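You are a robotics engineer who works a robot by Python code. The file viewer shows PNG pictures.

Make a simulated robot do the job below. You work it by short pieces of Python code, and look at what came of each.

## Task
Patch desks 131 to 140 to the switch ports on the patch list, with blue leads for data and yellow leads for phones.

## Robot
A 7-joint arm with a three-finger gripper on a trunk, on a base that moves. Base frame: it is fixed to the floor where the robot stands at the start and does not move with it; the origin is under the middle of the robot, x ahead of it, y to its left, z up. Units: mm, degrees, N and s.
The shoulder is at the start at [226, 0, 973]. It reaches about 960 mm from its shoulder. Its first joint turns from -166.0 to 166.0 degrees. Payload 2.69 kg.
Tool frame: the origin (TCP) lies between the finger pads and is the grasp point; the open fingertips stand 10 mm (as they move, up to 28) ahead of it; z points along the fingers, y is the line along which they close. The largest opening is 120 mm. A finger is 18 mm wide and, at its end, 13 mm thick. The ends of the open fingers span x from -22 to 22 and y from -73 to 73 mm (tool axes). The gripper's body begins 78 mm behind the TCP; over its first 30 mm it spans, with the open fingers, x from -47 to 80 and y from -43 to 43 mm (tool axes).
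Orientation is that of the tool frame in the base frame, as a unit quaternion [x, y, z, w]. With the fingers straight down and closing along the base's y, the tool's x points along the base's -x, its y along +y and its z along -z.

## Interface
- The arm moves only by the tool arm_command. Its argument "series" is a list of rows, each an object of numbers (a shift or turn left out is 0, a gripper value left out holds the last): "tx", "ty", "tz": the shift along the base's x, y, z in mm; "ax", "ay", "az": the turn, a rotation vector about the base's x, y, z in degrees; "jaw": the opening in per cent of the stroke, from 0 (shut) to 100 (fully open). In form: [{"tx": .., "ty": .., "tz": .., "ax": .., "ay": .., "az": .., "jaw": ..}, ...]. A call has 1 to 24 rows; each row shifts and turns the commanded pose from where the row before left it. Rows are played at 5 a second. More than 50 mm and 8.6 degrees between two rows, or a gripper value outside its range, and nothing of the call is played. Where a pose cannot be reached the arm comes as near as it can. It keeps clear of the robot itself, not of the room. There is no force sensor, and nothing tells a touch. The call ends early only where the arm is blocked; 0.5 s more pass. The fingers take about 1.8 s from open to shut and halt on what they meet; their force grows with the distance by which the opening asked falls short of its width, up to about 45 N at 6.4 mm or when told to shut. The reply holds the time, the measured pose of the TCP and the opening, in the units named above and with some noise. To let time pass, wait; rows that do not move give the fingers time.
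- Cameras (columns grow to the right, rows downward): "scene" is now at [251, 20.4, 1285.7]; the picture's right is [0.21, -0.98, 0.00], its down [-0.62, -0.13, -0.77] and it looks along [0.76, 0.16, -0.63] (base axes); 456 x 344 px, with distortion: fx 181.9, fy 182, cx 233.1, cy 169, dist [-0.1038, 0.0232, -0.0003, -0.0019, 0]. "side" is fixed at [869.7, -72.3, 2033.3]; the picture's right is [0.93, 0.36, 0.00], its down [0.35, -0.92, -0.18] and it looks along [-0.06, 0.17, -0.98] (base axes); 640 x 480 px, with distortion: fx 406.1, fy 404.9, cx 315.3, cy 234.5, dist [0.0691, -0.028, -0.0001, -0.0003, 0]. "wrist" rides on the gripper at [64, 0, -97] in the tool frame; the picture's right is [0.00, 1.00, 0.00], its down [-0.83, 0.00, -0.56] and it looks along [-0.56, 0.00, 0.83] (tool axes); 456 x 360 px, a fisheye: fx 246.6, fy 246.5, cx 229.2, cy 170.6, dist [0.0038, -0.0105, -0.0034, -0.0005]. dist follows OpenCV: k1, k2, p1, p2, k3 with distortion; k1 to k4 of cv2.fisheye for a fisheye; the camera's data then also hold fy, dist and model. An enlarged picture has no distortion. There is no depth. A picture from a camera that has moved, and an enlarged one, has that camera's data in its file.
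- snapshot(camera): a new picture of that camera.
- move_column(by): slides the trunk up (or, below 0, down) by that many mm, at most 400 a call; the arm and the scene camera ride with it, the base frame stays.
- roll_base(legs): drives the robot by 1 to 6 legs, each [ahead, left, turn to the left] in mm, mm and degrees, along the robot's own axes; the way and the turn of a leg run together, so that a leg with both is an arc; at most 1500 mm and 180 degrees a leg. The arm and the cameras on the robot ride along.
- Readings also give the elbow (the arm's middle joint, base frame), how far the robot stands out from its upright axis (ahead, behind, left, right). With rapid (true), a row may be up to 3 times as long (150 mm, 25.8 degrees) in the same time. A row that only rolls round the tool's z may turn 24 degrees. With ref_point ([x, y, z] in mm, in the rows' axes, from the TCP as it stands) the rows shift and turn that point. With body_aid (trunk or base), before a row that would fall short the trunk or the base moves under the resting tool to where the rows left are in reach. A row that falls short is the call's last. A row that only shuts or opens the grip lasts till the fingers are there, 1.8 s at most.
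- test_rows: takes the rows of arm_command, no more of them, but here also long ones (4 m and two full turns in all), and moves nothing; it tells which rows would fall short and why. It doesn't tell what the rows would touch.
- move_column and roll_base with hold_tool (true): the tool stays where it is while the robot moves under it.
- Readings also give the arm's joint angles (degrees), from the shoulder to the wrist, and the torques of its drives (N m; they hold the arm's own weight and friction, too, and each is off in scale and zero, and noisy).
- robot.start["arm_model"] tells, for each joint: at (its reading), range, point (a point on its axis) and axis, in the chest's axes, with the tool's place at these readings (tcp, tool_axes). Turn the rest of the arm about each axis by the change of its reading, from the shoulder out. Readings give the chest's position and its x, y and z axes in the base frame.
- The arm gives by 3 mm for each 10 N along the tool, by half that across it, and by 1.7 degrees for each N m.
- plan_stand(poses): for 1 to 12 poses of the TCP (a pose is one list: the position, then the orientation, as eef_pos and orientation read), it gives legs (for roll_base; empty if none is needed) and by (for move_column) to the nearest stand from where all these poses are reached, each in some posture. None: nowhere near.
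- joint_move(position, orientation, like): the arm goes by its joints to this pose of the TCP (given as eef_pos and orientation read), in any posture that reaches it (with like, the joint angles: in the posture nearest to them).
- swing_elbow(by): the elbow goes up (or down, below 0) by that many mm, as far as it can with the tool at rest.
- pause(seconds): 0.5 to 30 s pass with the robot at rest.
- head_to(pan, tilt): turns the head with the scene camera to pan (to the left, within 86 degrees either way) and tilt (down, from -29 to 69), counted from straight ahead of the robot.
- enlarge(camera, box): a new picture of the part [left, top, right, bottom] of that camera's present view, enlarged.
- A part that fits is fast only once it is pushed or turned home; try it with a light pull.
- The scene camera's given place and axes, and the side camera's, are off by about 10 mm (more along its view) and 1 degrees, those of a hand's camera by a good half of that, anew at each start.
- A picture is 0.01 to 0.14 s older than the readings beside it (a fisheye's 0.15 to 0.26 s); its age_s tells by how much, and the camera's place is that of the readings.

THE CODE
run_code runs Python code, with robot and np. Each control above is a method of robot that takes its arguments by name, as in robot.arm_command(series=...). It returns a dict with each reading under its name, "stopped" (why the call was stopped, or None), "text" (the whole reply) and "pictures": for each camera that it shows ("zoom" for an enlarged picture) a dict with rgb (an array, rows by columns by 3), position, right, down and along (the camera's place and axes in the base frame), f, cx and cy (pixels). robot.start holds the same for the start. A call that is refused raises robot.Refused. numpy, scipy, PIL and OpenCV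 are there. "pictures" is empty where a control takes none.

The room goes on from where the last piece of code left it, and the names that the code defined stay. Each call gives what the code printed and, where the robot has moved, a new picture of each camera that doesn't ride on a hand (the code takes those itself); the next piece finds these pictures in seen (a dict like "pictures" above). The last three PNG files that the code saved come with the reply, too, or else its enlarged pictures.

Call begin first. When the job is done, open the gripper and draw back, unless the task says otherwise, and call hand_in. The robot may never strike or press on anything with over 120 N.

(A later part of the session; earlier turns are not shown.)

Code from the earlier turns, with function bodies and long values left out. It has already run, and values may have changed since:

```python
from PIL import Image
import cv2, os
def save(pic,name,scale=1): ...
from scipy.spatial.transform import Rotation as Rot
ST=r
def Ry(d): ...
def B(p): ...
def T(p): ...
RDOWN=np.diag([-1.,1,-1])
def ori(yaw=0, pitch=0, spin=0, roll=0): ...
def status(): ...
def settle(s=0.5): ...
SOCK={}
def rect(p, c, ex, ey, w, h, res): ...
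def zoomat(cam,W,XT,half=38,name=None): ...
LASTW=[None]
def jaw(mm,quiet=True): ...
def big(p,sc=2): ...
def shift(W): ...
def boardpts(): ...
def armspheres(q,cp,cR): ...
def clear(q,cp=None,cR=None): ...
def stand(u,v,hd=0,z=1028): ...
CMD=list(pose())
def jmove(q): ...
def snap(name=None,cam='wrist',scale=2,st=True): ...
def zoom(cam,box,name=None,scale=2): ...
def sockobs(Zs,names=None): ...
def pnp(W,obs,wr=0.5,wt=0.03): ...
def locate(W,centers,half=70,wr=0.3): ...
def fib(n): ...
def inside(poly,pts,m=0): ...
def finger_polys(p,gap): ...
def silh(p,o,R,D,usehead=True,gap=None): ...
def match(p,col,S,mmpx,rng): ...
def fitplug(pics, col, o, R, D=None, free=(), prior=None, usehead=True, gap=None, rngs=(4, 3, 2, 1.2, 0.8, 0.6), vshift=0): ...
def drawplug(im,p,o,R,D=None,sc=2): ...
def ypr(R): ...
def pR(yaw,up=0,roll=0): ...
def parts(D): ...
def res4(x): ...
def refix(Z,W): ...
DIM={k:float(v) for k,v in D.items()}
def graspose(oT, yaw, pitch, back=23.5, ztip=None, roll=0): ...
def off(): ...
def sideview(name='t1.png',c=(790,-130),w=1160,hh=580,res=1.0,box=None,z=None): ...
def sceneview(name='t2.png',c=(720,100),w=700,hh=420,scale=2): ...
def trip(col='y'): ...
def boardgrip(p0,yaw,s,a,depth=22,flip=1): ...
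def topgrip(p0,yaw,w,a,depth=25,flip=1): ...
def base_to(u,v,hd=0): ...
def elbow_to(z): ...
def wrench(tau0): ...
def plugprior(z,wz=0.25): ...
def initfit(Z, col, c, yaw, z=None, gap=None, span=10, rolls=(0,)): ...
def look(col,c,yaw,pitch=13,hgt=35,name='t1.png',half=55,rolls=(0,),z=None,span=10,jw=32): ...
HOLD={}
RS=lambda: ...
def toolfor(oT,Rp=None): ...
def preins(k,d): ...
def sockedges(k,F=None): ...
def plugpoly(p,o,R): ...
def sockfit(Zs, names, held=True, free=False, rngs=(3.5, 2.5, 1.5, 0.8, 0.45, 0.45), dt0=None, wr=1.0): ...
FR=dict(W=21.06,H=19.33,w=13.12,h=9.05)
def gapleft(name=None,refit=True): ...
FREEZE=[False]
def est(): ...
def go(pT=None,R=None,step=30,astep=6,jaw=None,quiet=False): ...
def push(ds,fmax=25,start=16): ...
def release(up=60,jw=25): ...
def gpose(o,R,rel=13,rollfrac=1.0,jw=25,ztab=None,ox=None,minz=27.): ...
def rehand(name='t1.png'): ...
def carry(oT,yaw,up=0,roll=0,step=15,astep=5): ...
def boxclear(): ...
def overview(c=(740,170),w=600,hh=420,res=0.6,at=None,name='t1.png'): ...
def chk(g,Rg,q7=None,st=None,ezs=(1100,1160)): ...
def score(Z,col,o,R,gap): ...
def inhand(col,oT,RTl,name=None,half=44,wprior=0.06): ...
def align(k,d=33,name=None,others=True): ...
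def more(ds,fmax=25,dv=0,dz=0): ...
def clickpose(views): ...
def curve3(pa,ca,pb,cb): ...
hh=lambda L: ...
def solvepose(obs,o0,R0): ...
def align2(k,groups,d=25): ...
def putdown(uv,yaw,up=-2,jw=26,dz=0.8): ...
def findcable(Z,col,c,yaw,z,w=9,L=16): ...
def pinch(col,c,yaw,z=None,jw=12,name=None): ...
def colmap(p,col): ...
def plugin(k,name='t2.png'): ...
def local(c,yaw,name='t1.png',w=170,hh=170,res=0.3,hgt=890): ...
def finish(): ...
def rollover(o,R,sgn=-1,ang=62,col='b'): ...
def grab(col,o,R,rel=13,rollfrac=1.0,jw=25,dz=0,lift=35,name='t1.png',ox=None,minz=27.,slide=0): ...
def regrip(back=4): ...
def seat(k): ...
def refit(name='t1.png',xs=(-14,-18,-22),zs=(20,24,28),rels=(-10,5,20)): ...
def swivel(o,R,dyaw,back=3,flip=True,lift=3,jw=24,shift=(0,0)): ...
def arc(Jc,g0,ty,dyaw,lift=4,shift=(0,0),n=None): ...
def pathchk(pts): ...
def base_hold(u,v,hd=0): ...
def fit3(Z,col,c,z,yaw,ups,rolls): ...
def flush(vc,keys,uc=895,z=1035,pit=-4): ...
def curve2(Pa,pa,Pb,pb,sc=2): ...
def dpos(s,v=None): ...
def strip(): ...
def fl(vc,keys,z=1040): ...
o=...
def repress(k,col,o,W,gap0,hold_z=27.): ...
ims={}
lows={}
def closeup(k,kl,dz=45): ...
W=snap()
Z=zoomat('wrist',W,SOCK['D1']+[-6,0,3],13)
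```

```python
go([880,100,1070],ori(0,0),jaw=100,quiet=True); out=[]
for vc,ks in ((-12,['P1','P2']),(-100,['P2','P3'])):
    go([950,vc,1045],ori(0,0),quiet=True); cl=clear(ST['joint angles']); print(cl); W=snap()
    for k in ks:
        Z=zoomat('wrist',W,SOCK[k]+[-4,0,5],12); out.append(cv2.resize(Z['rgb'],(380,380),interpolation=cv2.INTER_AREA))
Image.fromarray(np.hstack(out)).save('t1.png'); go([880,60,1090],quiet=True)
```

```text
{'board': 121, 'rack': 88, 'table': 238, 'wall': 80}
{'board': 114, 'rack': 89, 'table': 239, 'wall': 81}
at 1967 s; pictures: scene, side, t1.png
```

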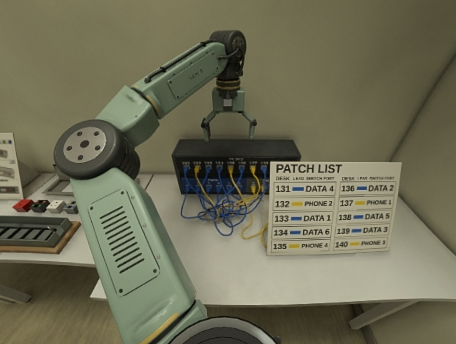

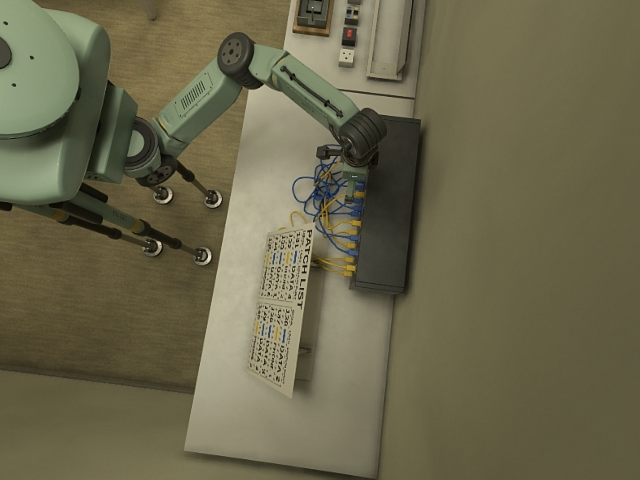

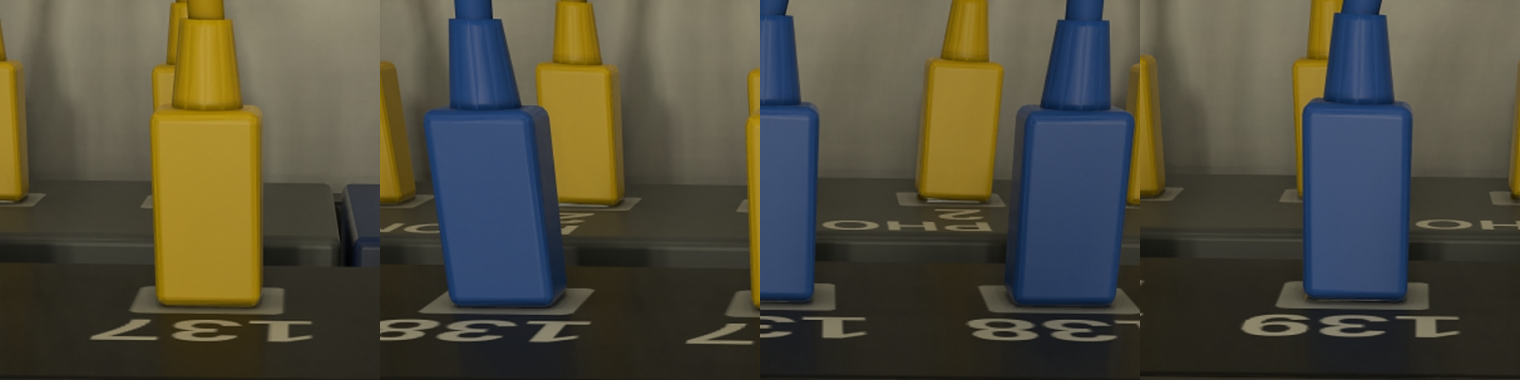

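```python
import inspect
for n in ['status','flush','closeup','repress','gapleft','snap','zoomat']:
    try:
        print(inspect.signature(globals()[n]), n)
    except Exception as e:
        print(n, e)
print(SOCK)
try:
    status()
except Exception as e:
    print(e)
```

```text
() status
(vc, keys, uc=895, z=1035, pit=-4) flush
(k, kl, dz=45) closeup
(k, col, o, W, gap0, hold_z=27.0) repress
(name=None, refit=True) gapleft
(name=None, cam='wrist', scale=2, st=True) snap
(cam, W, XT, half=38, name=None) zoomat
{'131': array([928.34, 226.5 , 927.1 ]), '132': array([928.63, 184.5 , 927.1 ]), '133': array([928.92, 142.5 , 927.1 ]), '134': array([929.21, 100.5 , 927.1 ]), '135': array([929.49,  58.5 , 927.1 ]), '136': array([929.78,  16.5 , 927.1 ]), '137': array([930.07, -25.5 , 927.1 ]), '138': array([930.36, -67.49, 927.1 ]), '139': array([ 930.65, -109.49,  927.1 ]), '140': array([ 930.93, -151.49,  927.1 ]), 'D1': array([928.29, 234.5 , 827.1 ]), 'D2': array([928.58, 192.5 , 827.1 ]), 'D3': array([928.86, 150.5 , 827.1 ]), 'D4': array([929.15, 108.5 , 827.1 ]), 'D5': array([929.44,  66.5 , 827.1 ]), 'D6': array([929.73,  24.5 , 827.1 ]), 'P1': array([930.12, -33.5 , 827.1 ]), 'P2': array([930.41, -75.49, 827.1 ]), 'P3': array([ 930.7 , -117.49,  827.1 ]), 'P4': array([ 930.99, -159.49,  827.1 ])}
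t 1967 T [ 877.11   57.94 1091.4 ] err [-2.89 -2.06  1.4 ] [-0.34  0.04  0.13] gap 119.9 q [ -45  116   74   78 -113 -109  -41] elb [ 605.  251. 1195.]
at 1967 s; pictures: none, as the robot has not moved
```

```python
import glob, os
fs=sorted(glob.glob('*.png')+glob.glob('/tmp/*.png'), key=os.path.getmtime)[-12:]
print(os.getcwd(), fs)
snap('now_w.png')
r=robot.snapshot(camera='side')
from PIL import Image
Image.fromarray(r['pictures']['side']['rgb']).resize((1280,960)).save('now_side.png')
r=robot.snapshot(camera='scene')
Image.fromarray(r['pictures']['scene']['rgb']).resize((1368,1032)).save('now_scene.png')
```

```text
/workdir/runs/start0 ['z3.png', 'w3.png', 't.png', 'w2.png', 'z1.png', 'z2.png', 'w.png', 't3.png', 't2.png', 't1.png']
at 1967 s; pictures: scene, side, now_w.png, now_side.png, now_scene.png
```

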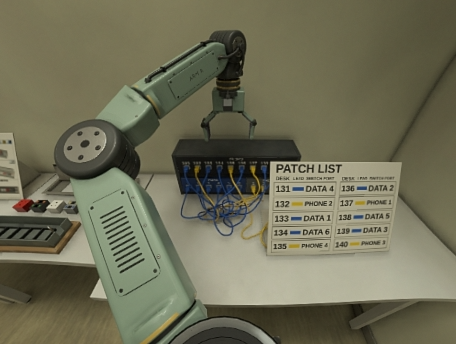

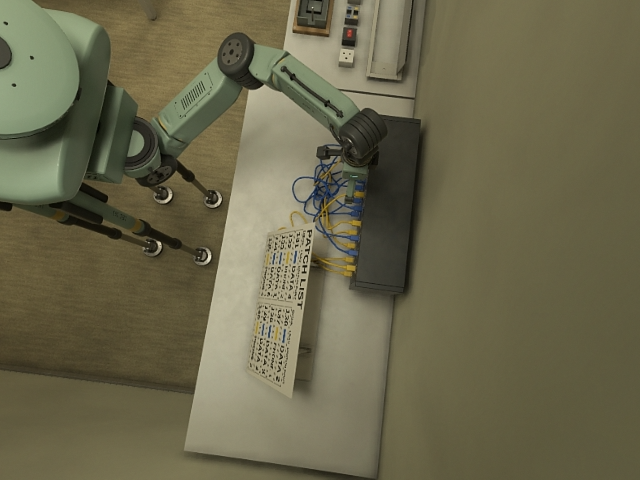

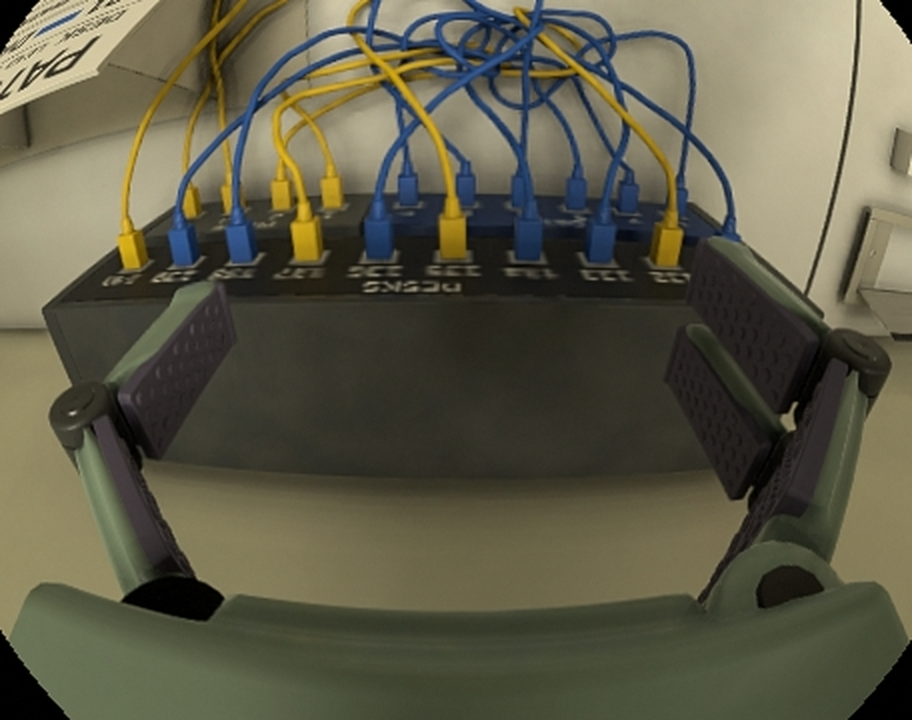

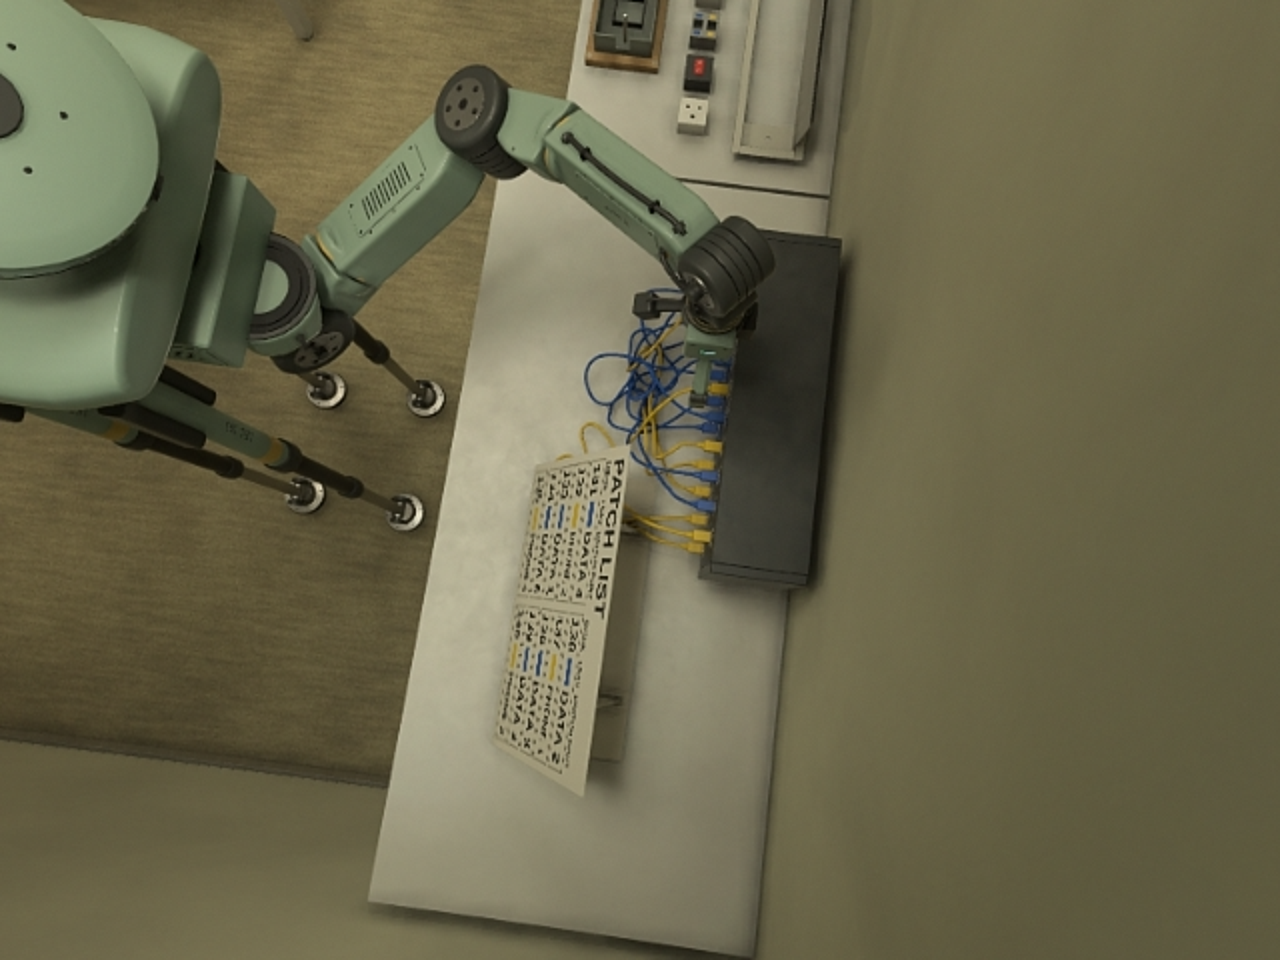

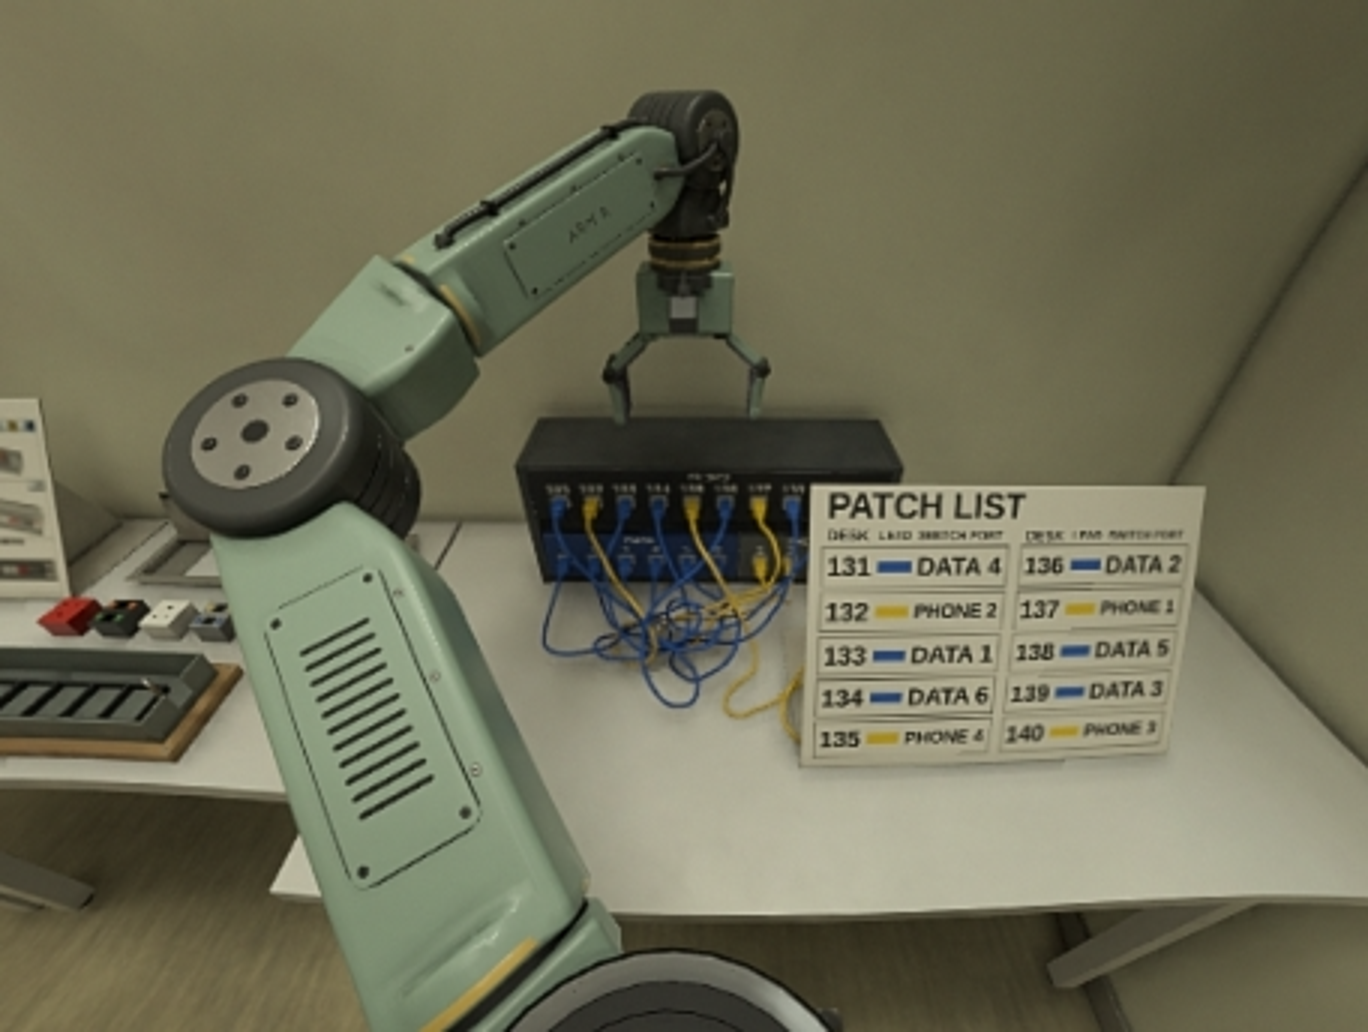

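View /workdir/runs/start0/t1.png

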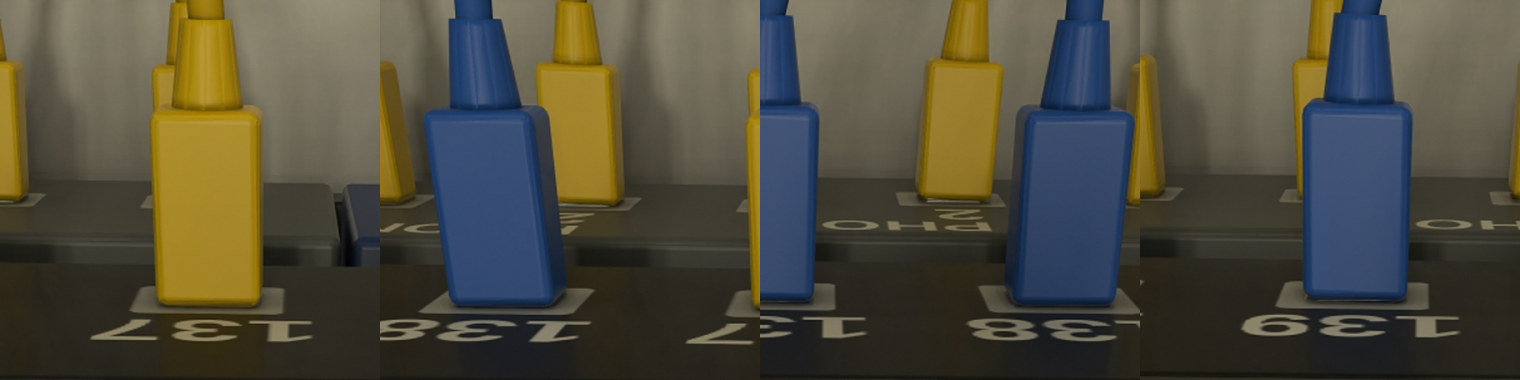

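View /workdir/runs/start0/t2.png

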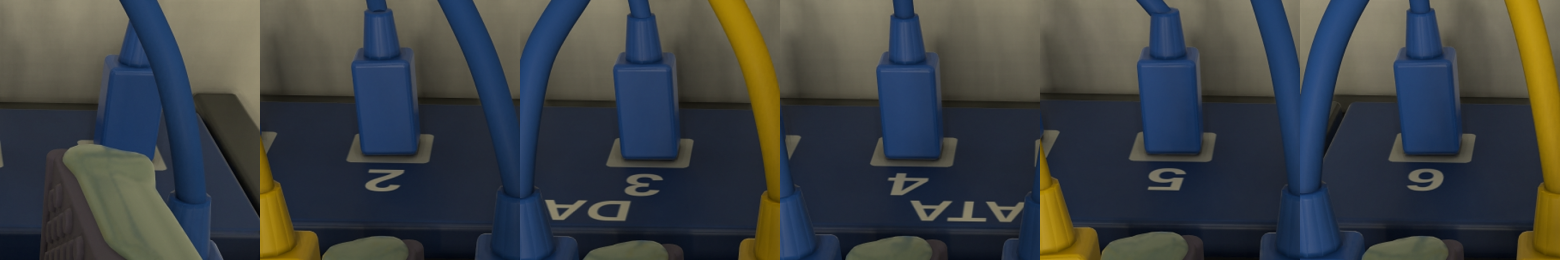

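View /workdir/runs/start0/t3.png

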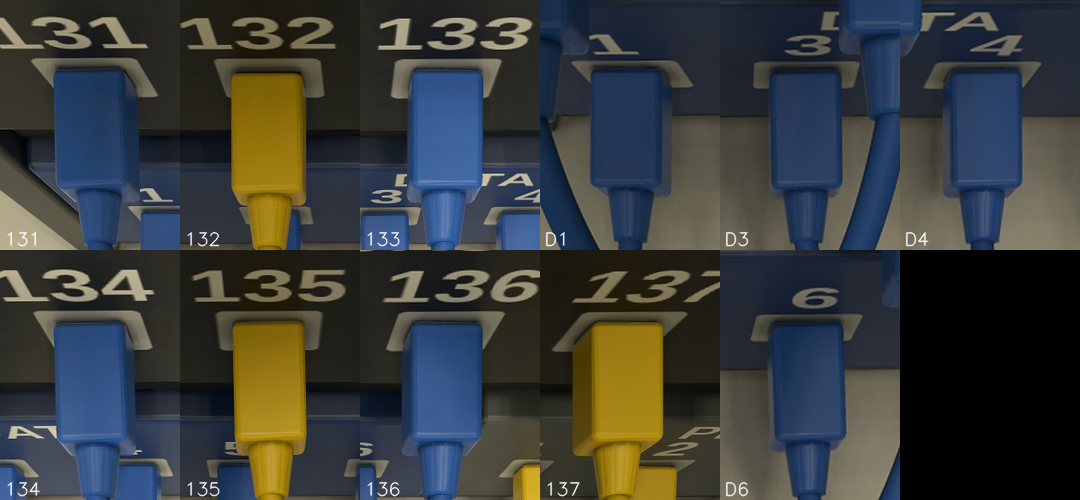

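```python
print(ST['joint angles'], clear(ST['joint angles']))
```

```text
[-45.0, 115.7, 73.8, 77.9, -113.5, -109.6, -40.9] {'board': 152, 'rack': 140, 'table': 249, 'wall': 150}
at 1967 s; pictures: none, as the robot has not moved
```

```python
FREEZE[0]=False
go([930,-20,1070],ori(0,0)); print(clear(ST['joint angles']))
go([965,-114,1050],ori(0,0)); print(clear(ST['joint angles']))
W=snap('w.png'); print(T(W['position']))
```

```text
t 1969 T [ 928.94  -20.16 1069.5 ] err [-1.06 -0.16 -0.5 ] [-0.07  0.35  0.13] gap 119.9 q [ -29  114   80   66 -109 -108  -42] elb [ 653.  179. 1180.]
{'board': 131, 'rack': 112, 'table': 243, 'wall': 100}
t 1970 T [ 962.32 -115.19 1049.3 ] err [-2.68 -1.19 -0.7 ] [-0.07  0.35  0.13] gap 119.9 q [ -12  112   85   50 -105 -108  -42] elb [ 687.   86. 1169.]
{'board': 126, 'rack': 93, 'table': 236, 'wall': 65}
[ 902.59 -115.41 1144.62]
at 1970 s; pictures: scene, side, w.png
```

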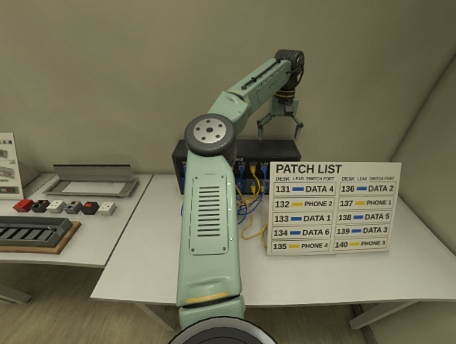

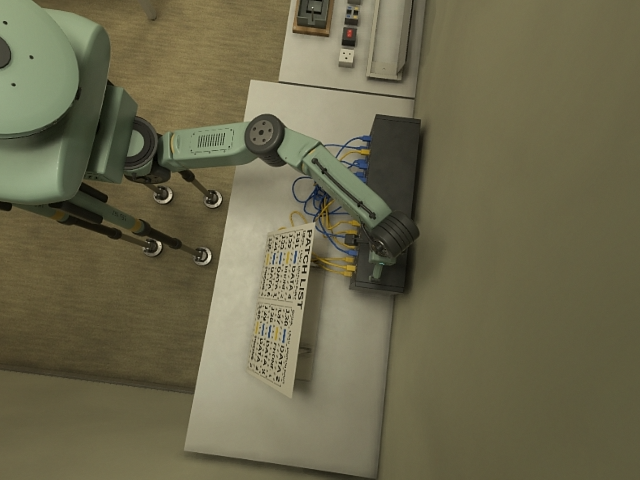

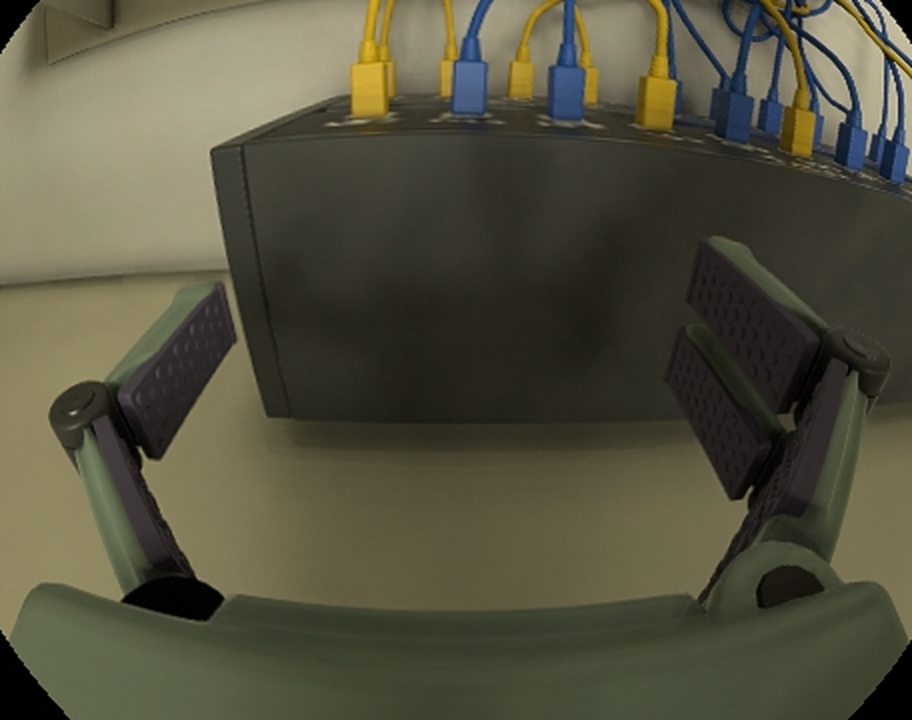

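```python
go([980,-114,1045],ori(0,0)); print(clear(ST['joint angles']))
W=snap(); print(T(W['position']))
Za=zoom('wrist',[175,5,315,75]); Zb=zoomat('wrist',W,SOCK['P2']+[-15,0,6],20)
print(Za['rgb'].shape,Zb['rgb'].shape,Za['f'],Zb['f'])
save(Za,'z1.png',3); save(Zb,'z2.png',2)
```

```text
t 1971 T [ 978.65 -115.22 1046.2 ] err [-1.35 -1.22  1.2 ] [-0.2   0.25  0.13] gap 119.9 q [  -9  112   86   43 -103 -108  -38] elb [ 689.   63. 1163.]
{'board': 125, 'rack': 88, 'table': 235, 'wall': 49}
[ 918.18 -115.61 1139.65]
(456, 456, 3) (456, 456, 3) 650.3 1701.1
at 1971 s; pictures: scene, side, z1.png, z2.png
```

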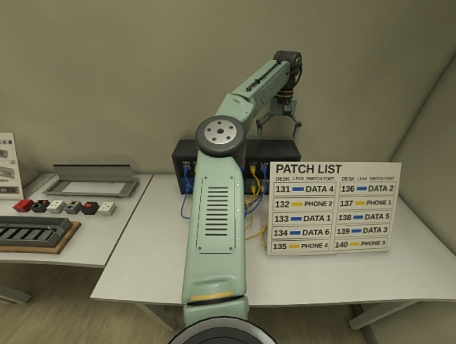

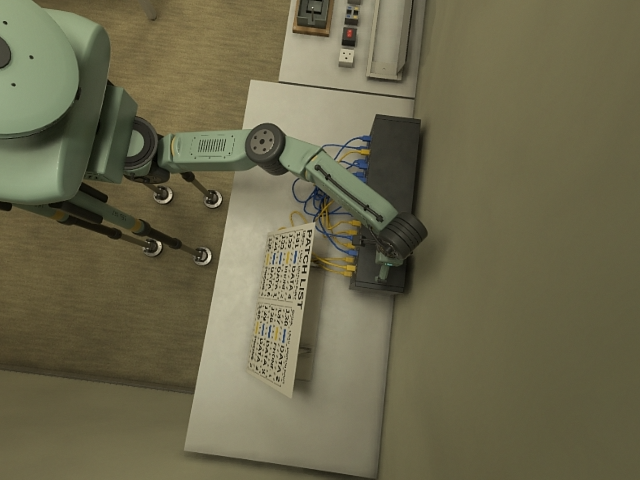

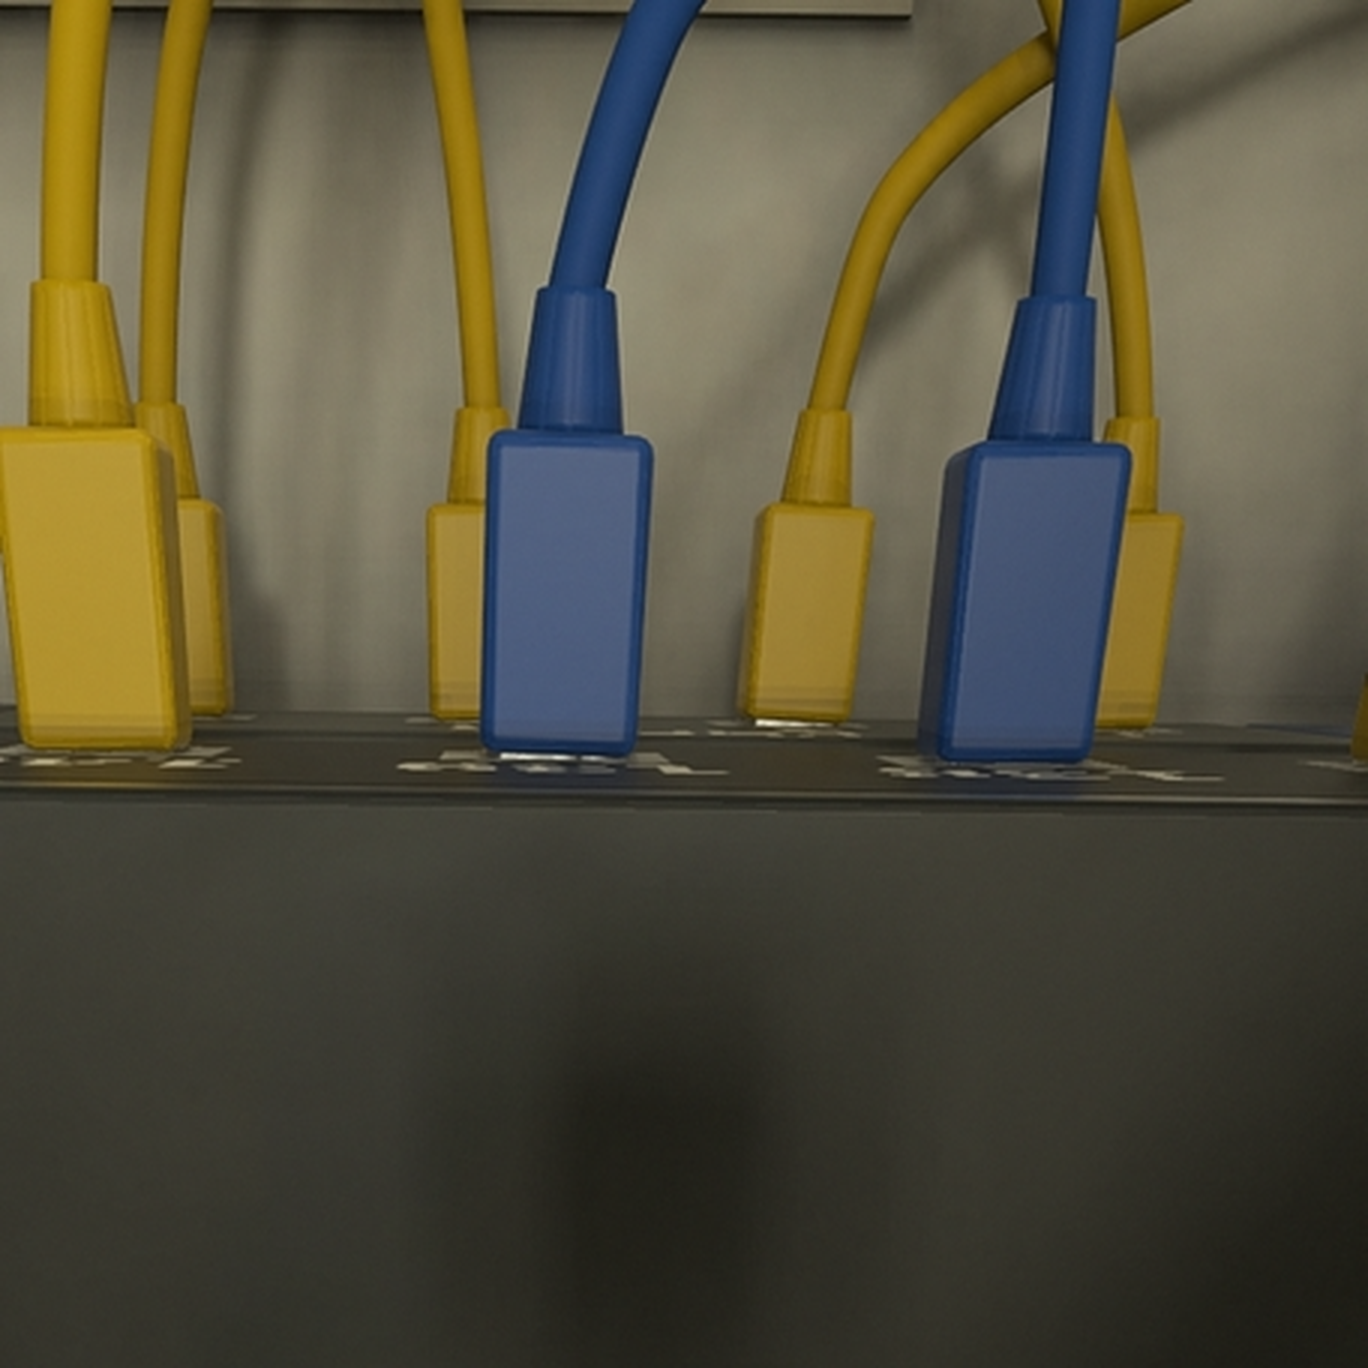

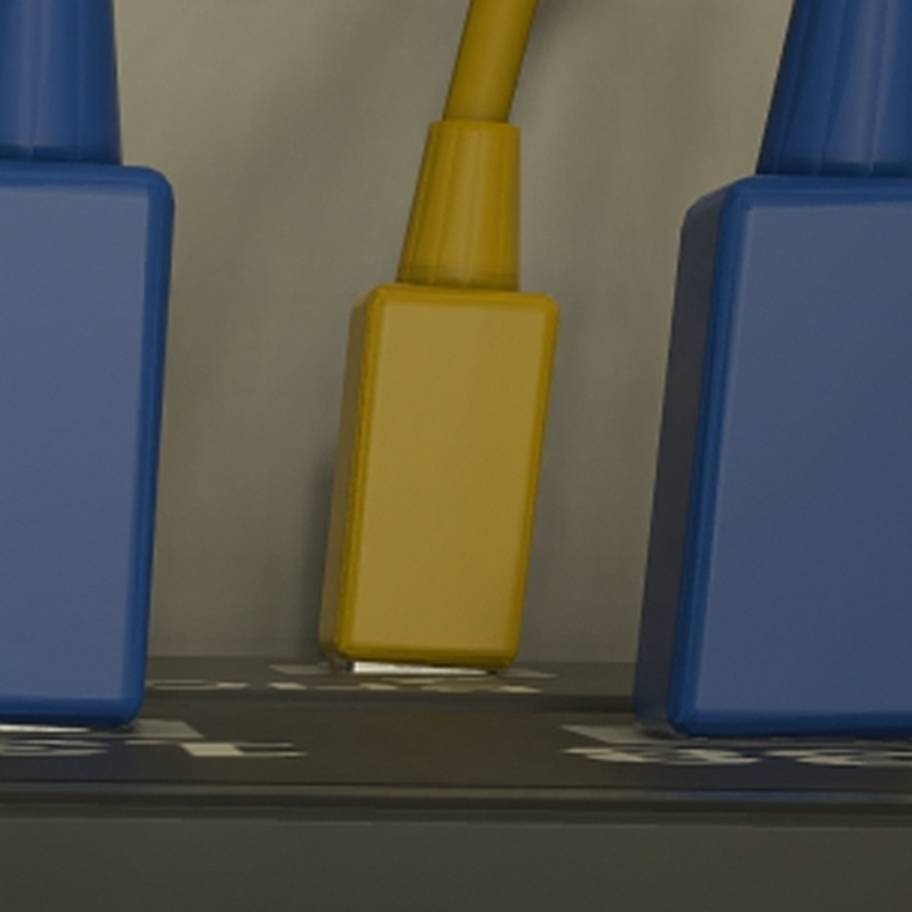

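```python
def edgeview(k):
    W=LASTW[0]
    Z=zoomat('wrist',W,SOCK[k]+[-6,0,6],19)
    im=rect(Z,[SOCK[k][0]-4,SOCK[k][1],SOCK[k][2]+6.1],[0,1,0],[1,0,0],26,18,0.085).copy()
    cv2.putText(im,k,(4,22),0,0.7,(255,255,255),2,cv2.LINE_AA); return im
EV={}
def scan(items,u=980,z=1045):
    for vc,keys in items:
        go([u,vc,z],ori(0,0),quiet=True); cl=clear(ST['joint angles']); assert min(cl.values())>30,cl
        snap()
        for k in keys: EV[k]=edgeview(k)
def sheet(keys,name,n=5):
    ims=[EV[k] for k in keys]
    while len(ims)%n: ims.append(np.zeros_like(ims[0]))
    Image.fromarray(np.vstack([np.hstack(ims[i:i+n]) for i in range(0,len(ims),n)])).save(name)
scan([(-114,['139','P2']),(-156,['140','P3']),(-198,['P4']),(-72,['138','P1']),(-14,['137','D6']),(28,['136','D5'])])
status(); sheet(['136','137','138','139','140','D5','D6','P1','P2','P3','P4'],'t1.png')
```

```text
t 1979 T [ 979.73   26.89 1045.6 ] err [-0.27 -1.11  0.6 ] [-0.33  0.15  0.01] gap 119.9 q [ -27  112   84   53 -105 -107  -30] elb [ 664.  172. 1164.]
at 1979 s; pictures: scene, side, t1.png
```

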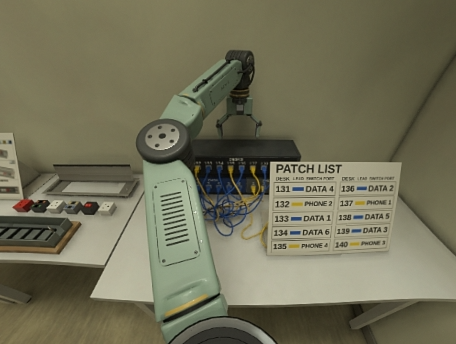

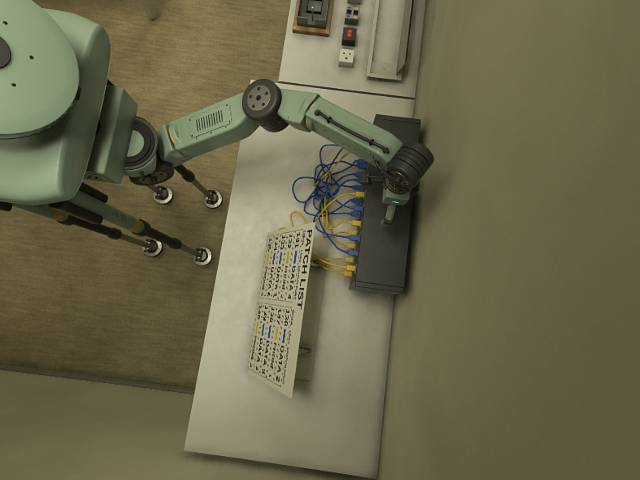

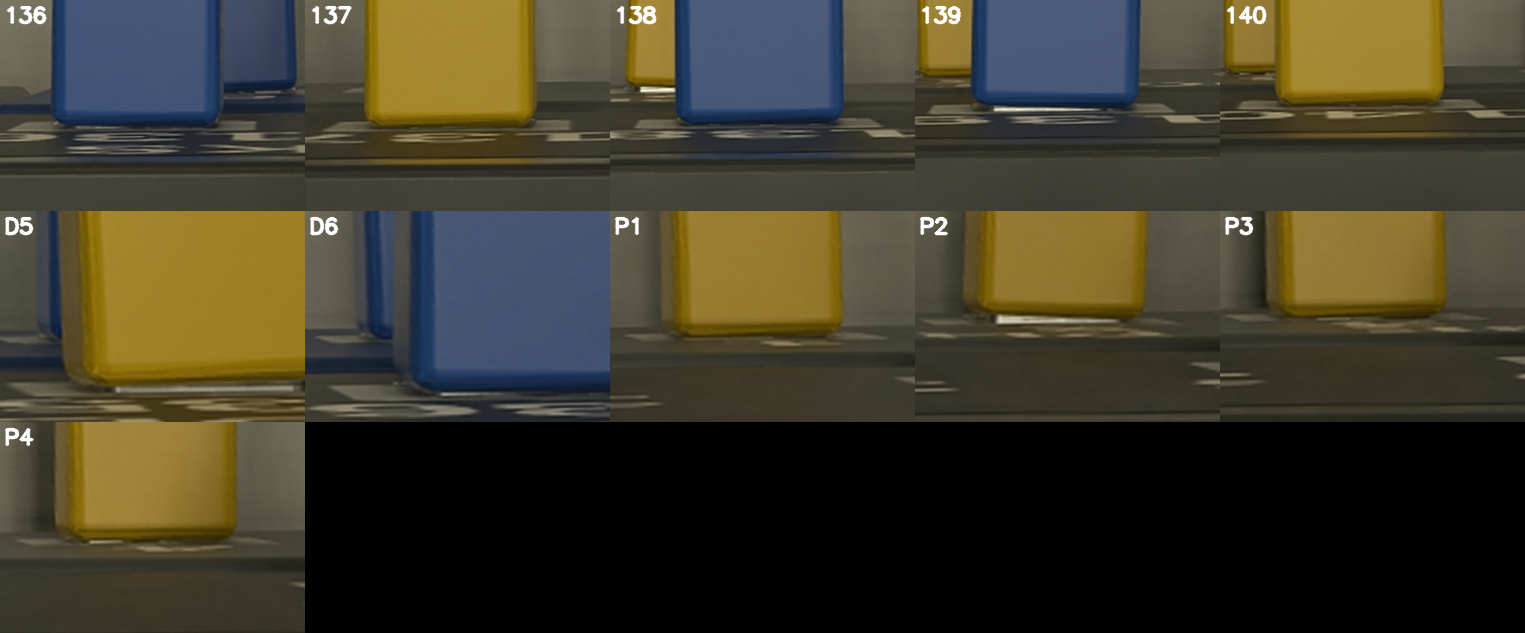

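```python
scan([(63,['135','D6']),(105,['134','D5']),(147,['133','D4']),(189,['132','D3']),(231,['131','D2']),(260,['D1'])])
status(); sheet(['131','132','133','134','135','D1','D2','D3','D4','D5','D6'],'t1.png')
```

```text
t 1987 T [ 978.6   258.57 1045.7 ] err [-1.4  -1.43  0.7 ] [-0.21  0.14  0.13] gap 119.9 q [ -38  110   84   37  -98 -110   -1] elb [ 641.  231. 1157.]
at 1987 s; pictures: scene, side, t1.png
```

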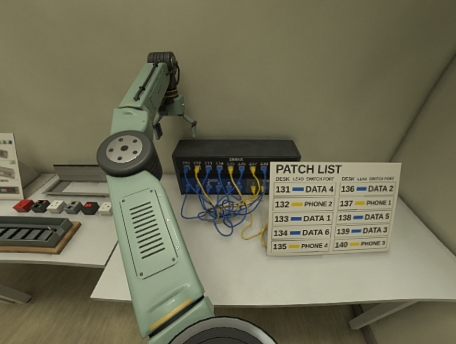

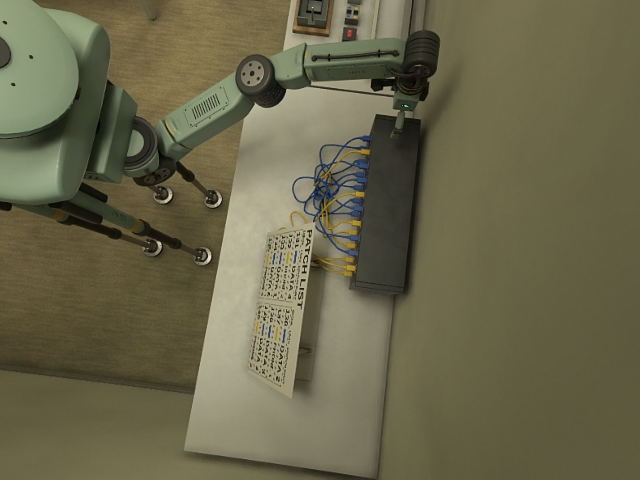

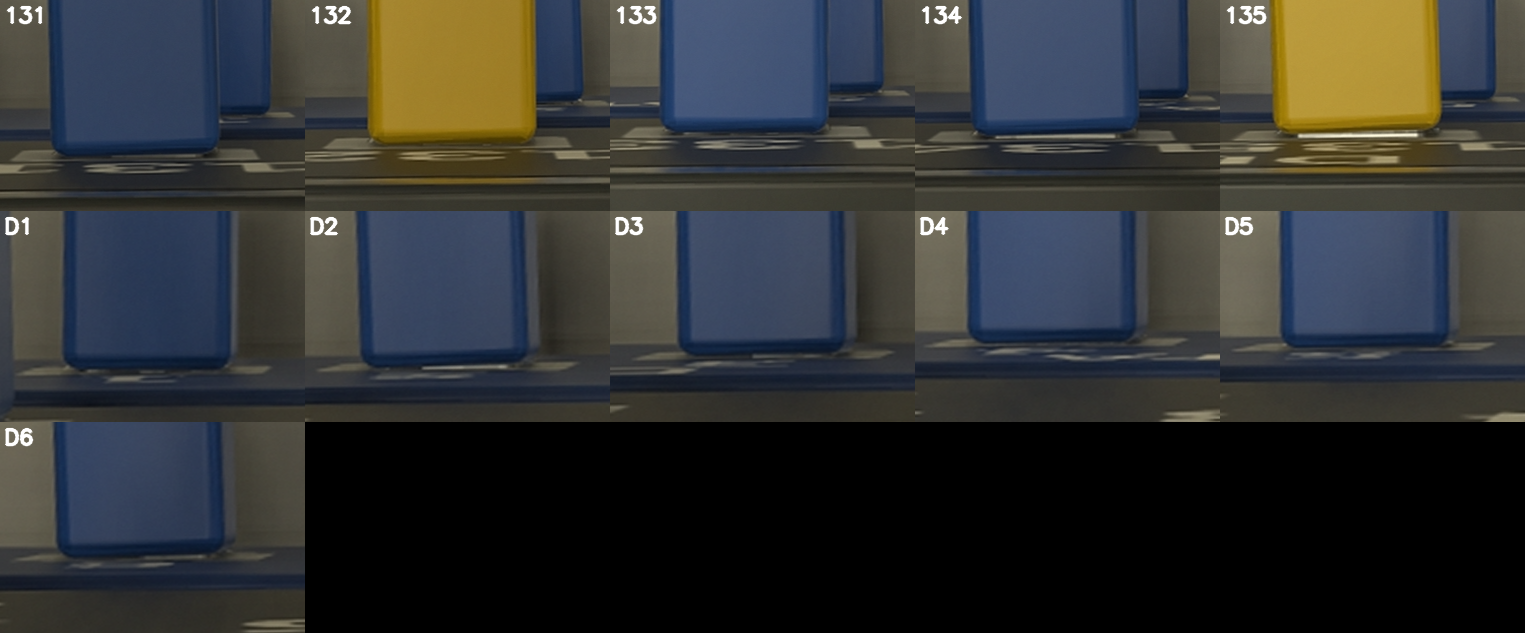

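```python
print(FR, HOLD.keys(), HOLD['o'], off())
go([940,120,1075],ori(0,0))
```

```text
{'W': 21.06, 'H': 19.33, 'w': 13.12, 'h': 9.05} dict_keys(['col', 'o', 'R', 'gap', 'home', 'k', 't0']) [-25.    0.6  27. ] [-1.91 -2.21  0.37]
t 1988 T [ 938.03  118.43 1076.2 ] err [-1.97 -1.57  1.2 ] [-0.21  0.14  0.13] gap 119.9 q [ -41  114   80   62 -108 -110  -26] elb [ 622.  237. 1181.]
at 1988 s; pictures: scene, side
```

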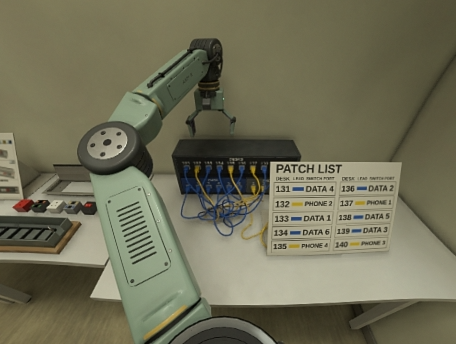

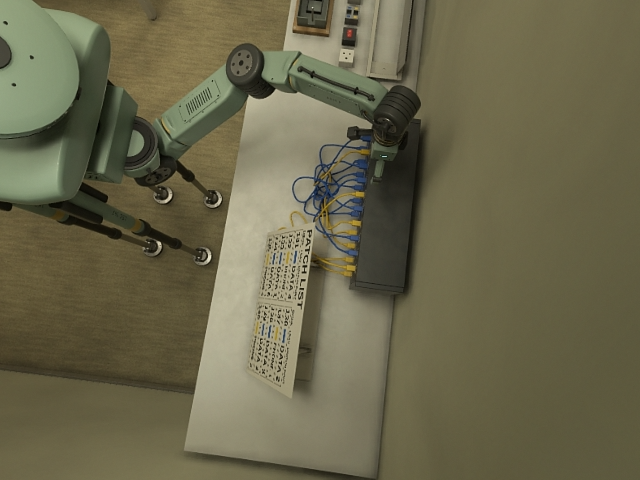

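```python
print(DIM)
HOLD.update(col='y',o=np.array([-24.5,0.6,27.]),R=RDOWN.T@Ry(5),k='135')
go([885,58,1075],ori(0,0),quiet=True); jaw(25)
def hover(k,col,dz=22):
    HOLD.update(col=col,o=np.array([-24.5,0.6,27.]),R=RDOWN.T@Ry(5),k=k)
    g,Rg=preins(k,0); go(g-off()+[-6,0,70],Rg,step=20,quiet=True); go(g-off()+[-3,0,dz],Rg,step=12,quiet=True); print(clear(ST['joint angles']))
    W=snap('w.png'); Z=zoomat('wrist',W,SOCK[k]+[-18,0,3],45)
    o0=B(SOCK[k]); best=None
    for d in ([0,0,0],[0,2,0],[0,-2,0],[2,0,0],[-2,0,0]):
        o1=o0+B(d)
        o,R,_,q,_=fitplug([Z],col,o1,RS(),usehead=False,gap=ST['finger_gap']+1,prior=lambda a,b:np.r_[(a-o0)*[0.03,0.03,0.15],Rot.from_matrix(b@RS().T).as_rotvec(degrees=True)*0.1])
        s=score(Z,col,o,R,ST['finger_gap']+1)
        if best is None or s>best[0]: best=(s,o,R,q)
    s,o,R,q=best; print('fit',round(s,2),(T(o)-SOCK[k]).round(1),ypr(R).round(1),q)
    Image.fromarray(drawplug(big(Z,1.5),Z,o,R,sc=1.5)).save('t1.png')
    return o,W
o,W=hover('135','y')
```

```text
{'Lb': 23.638081249061614, 'Wb': 14.212720384957208, 'Hb': 12.275083358416415, 'r': 1.45181807875699, 'Lc': 10.175276290778568, 'r1': 4.613658929974997, 'r2': 3.2182634807969914, 'Lh': 10.933774960232649, 'Wh': 11.605706938611364, 'Hh': 7.9142552712596155}
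{'board': 101, 'rack': 25, 'table': 228, 'wall': 138}
fit 0.72 [-2.4 -0.8 -0.1] [ 1.9  0.3 -0.5] (109, 0.04)
at 1994 s; pictures: scene, side, w.png, t1.png
```

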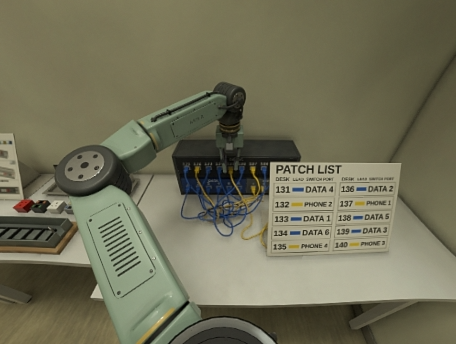

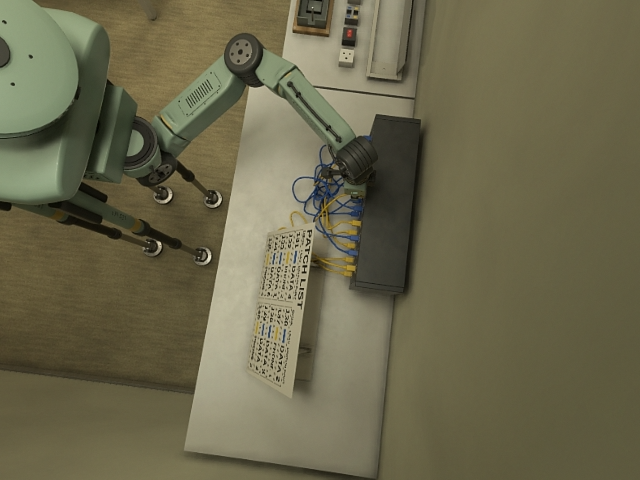

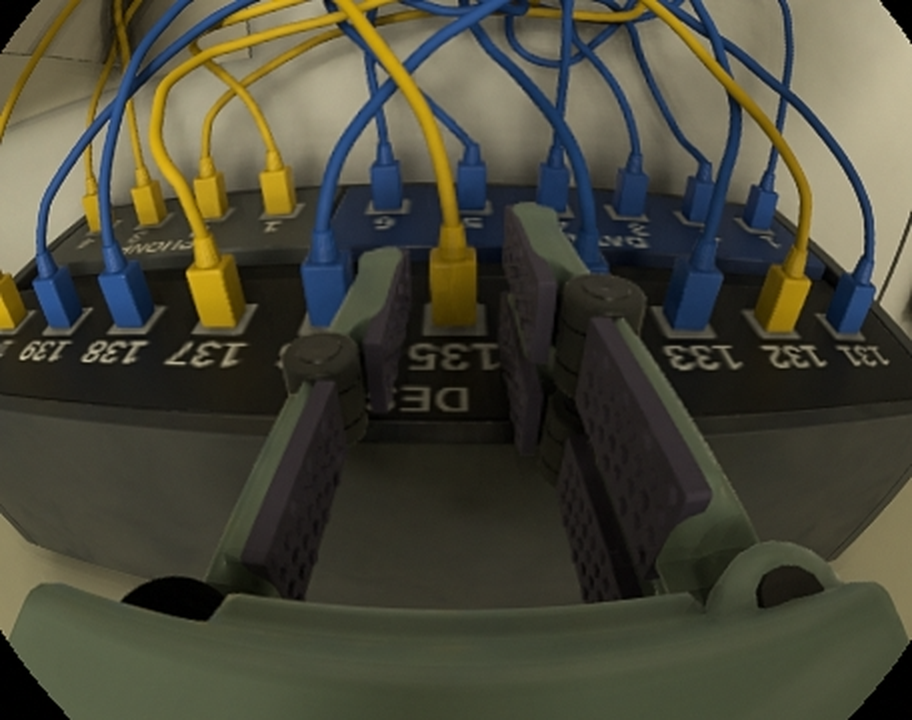

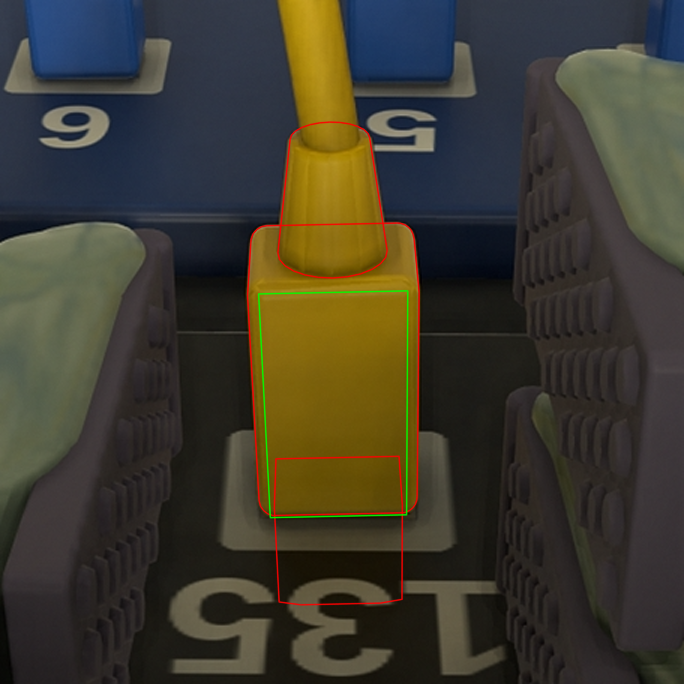

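```python
def take(k,col,o,W,hold_z=27.):
    HOLD.update(col=col,o=np.array([-24.5,0.6,hold_z]),R=RDOWN.T@Ry(5),k=k)
    g,Rg=toolfor(T(o)); pn=T(CMD[0])+g-T(W['tcp']); print(pn-T(CMD[0]))
    FREEZE[0]=True; go(pn+[-1,0,10],Rg,step=6,quiet=True); settle(); t1=np.array(ST['joint torques']); go(pn,step=4,quiet=True); settle(); print('down',wrench(t1).round(1))
    t1=np.array(ST['joint torques']); jaw(17); jaw(12); print(jaw(6)); settle(); print('closing',wrench(t1).round(1)); g0=gapleft('t1.png')
    HOLD['home']=(pn,Rg); HOLD['t0']=t1; return g0
take('135','y',o,W)
for d in (-0.4,-0.8,-1.2,-1.6,-2.0):
    F=more([d]); g=gapleft('t2.png')
    if F[0]<-4.5 or g>1.2: break
```

```text
[  0.87  -0.26 -21.81]
down [-0.1 -0.  -0.4]
14.9
closing [-0.  -0.1 -0.5]
gap left 0.4 slip [ 0.2 -0.1 -0.6] [-0.7  2.2 -0.5]
F -0.4:[0 0 0] gap 14.9
gap left 0.4 slip [ 0.3 -0.1 -0.7] [-0.7  2.5 -0.6]
F -0.8:[-3  0  0] gap 14.9
gap left 0.5 slip [ 0.2 -0.1 -0.7] [-0.7  2.2 -0.6]
F -1.2:[-3  0  0] gap 14.9
gap left 0.5 slip [ 0.2 -0.1 -0.7] [-0.8  2.3 -0.7]
F -1.6:[-6  0 -1] gap 14.9
gap left 0.6 slip [ 0.2 -0.1 -0.7] [-0.8  2.2 -0.6]
at 2005 s; pictures: scene, side, t1.png, t2.png
```

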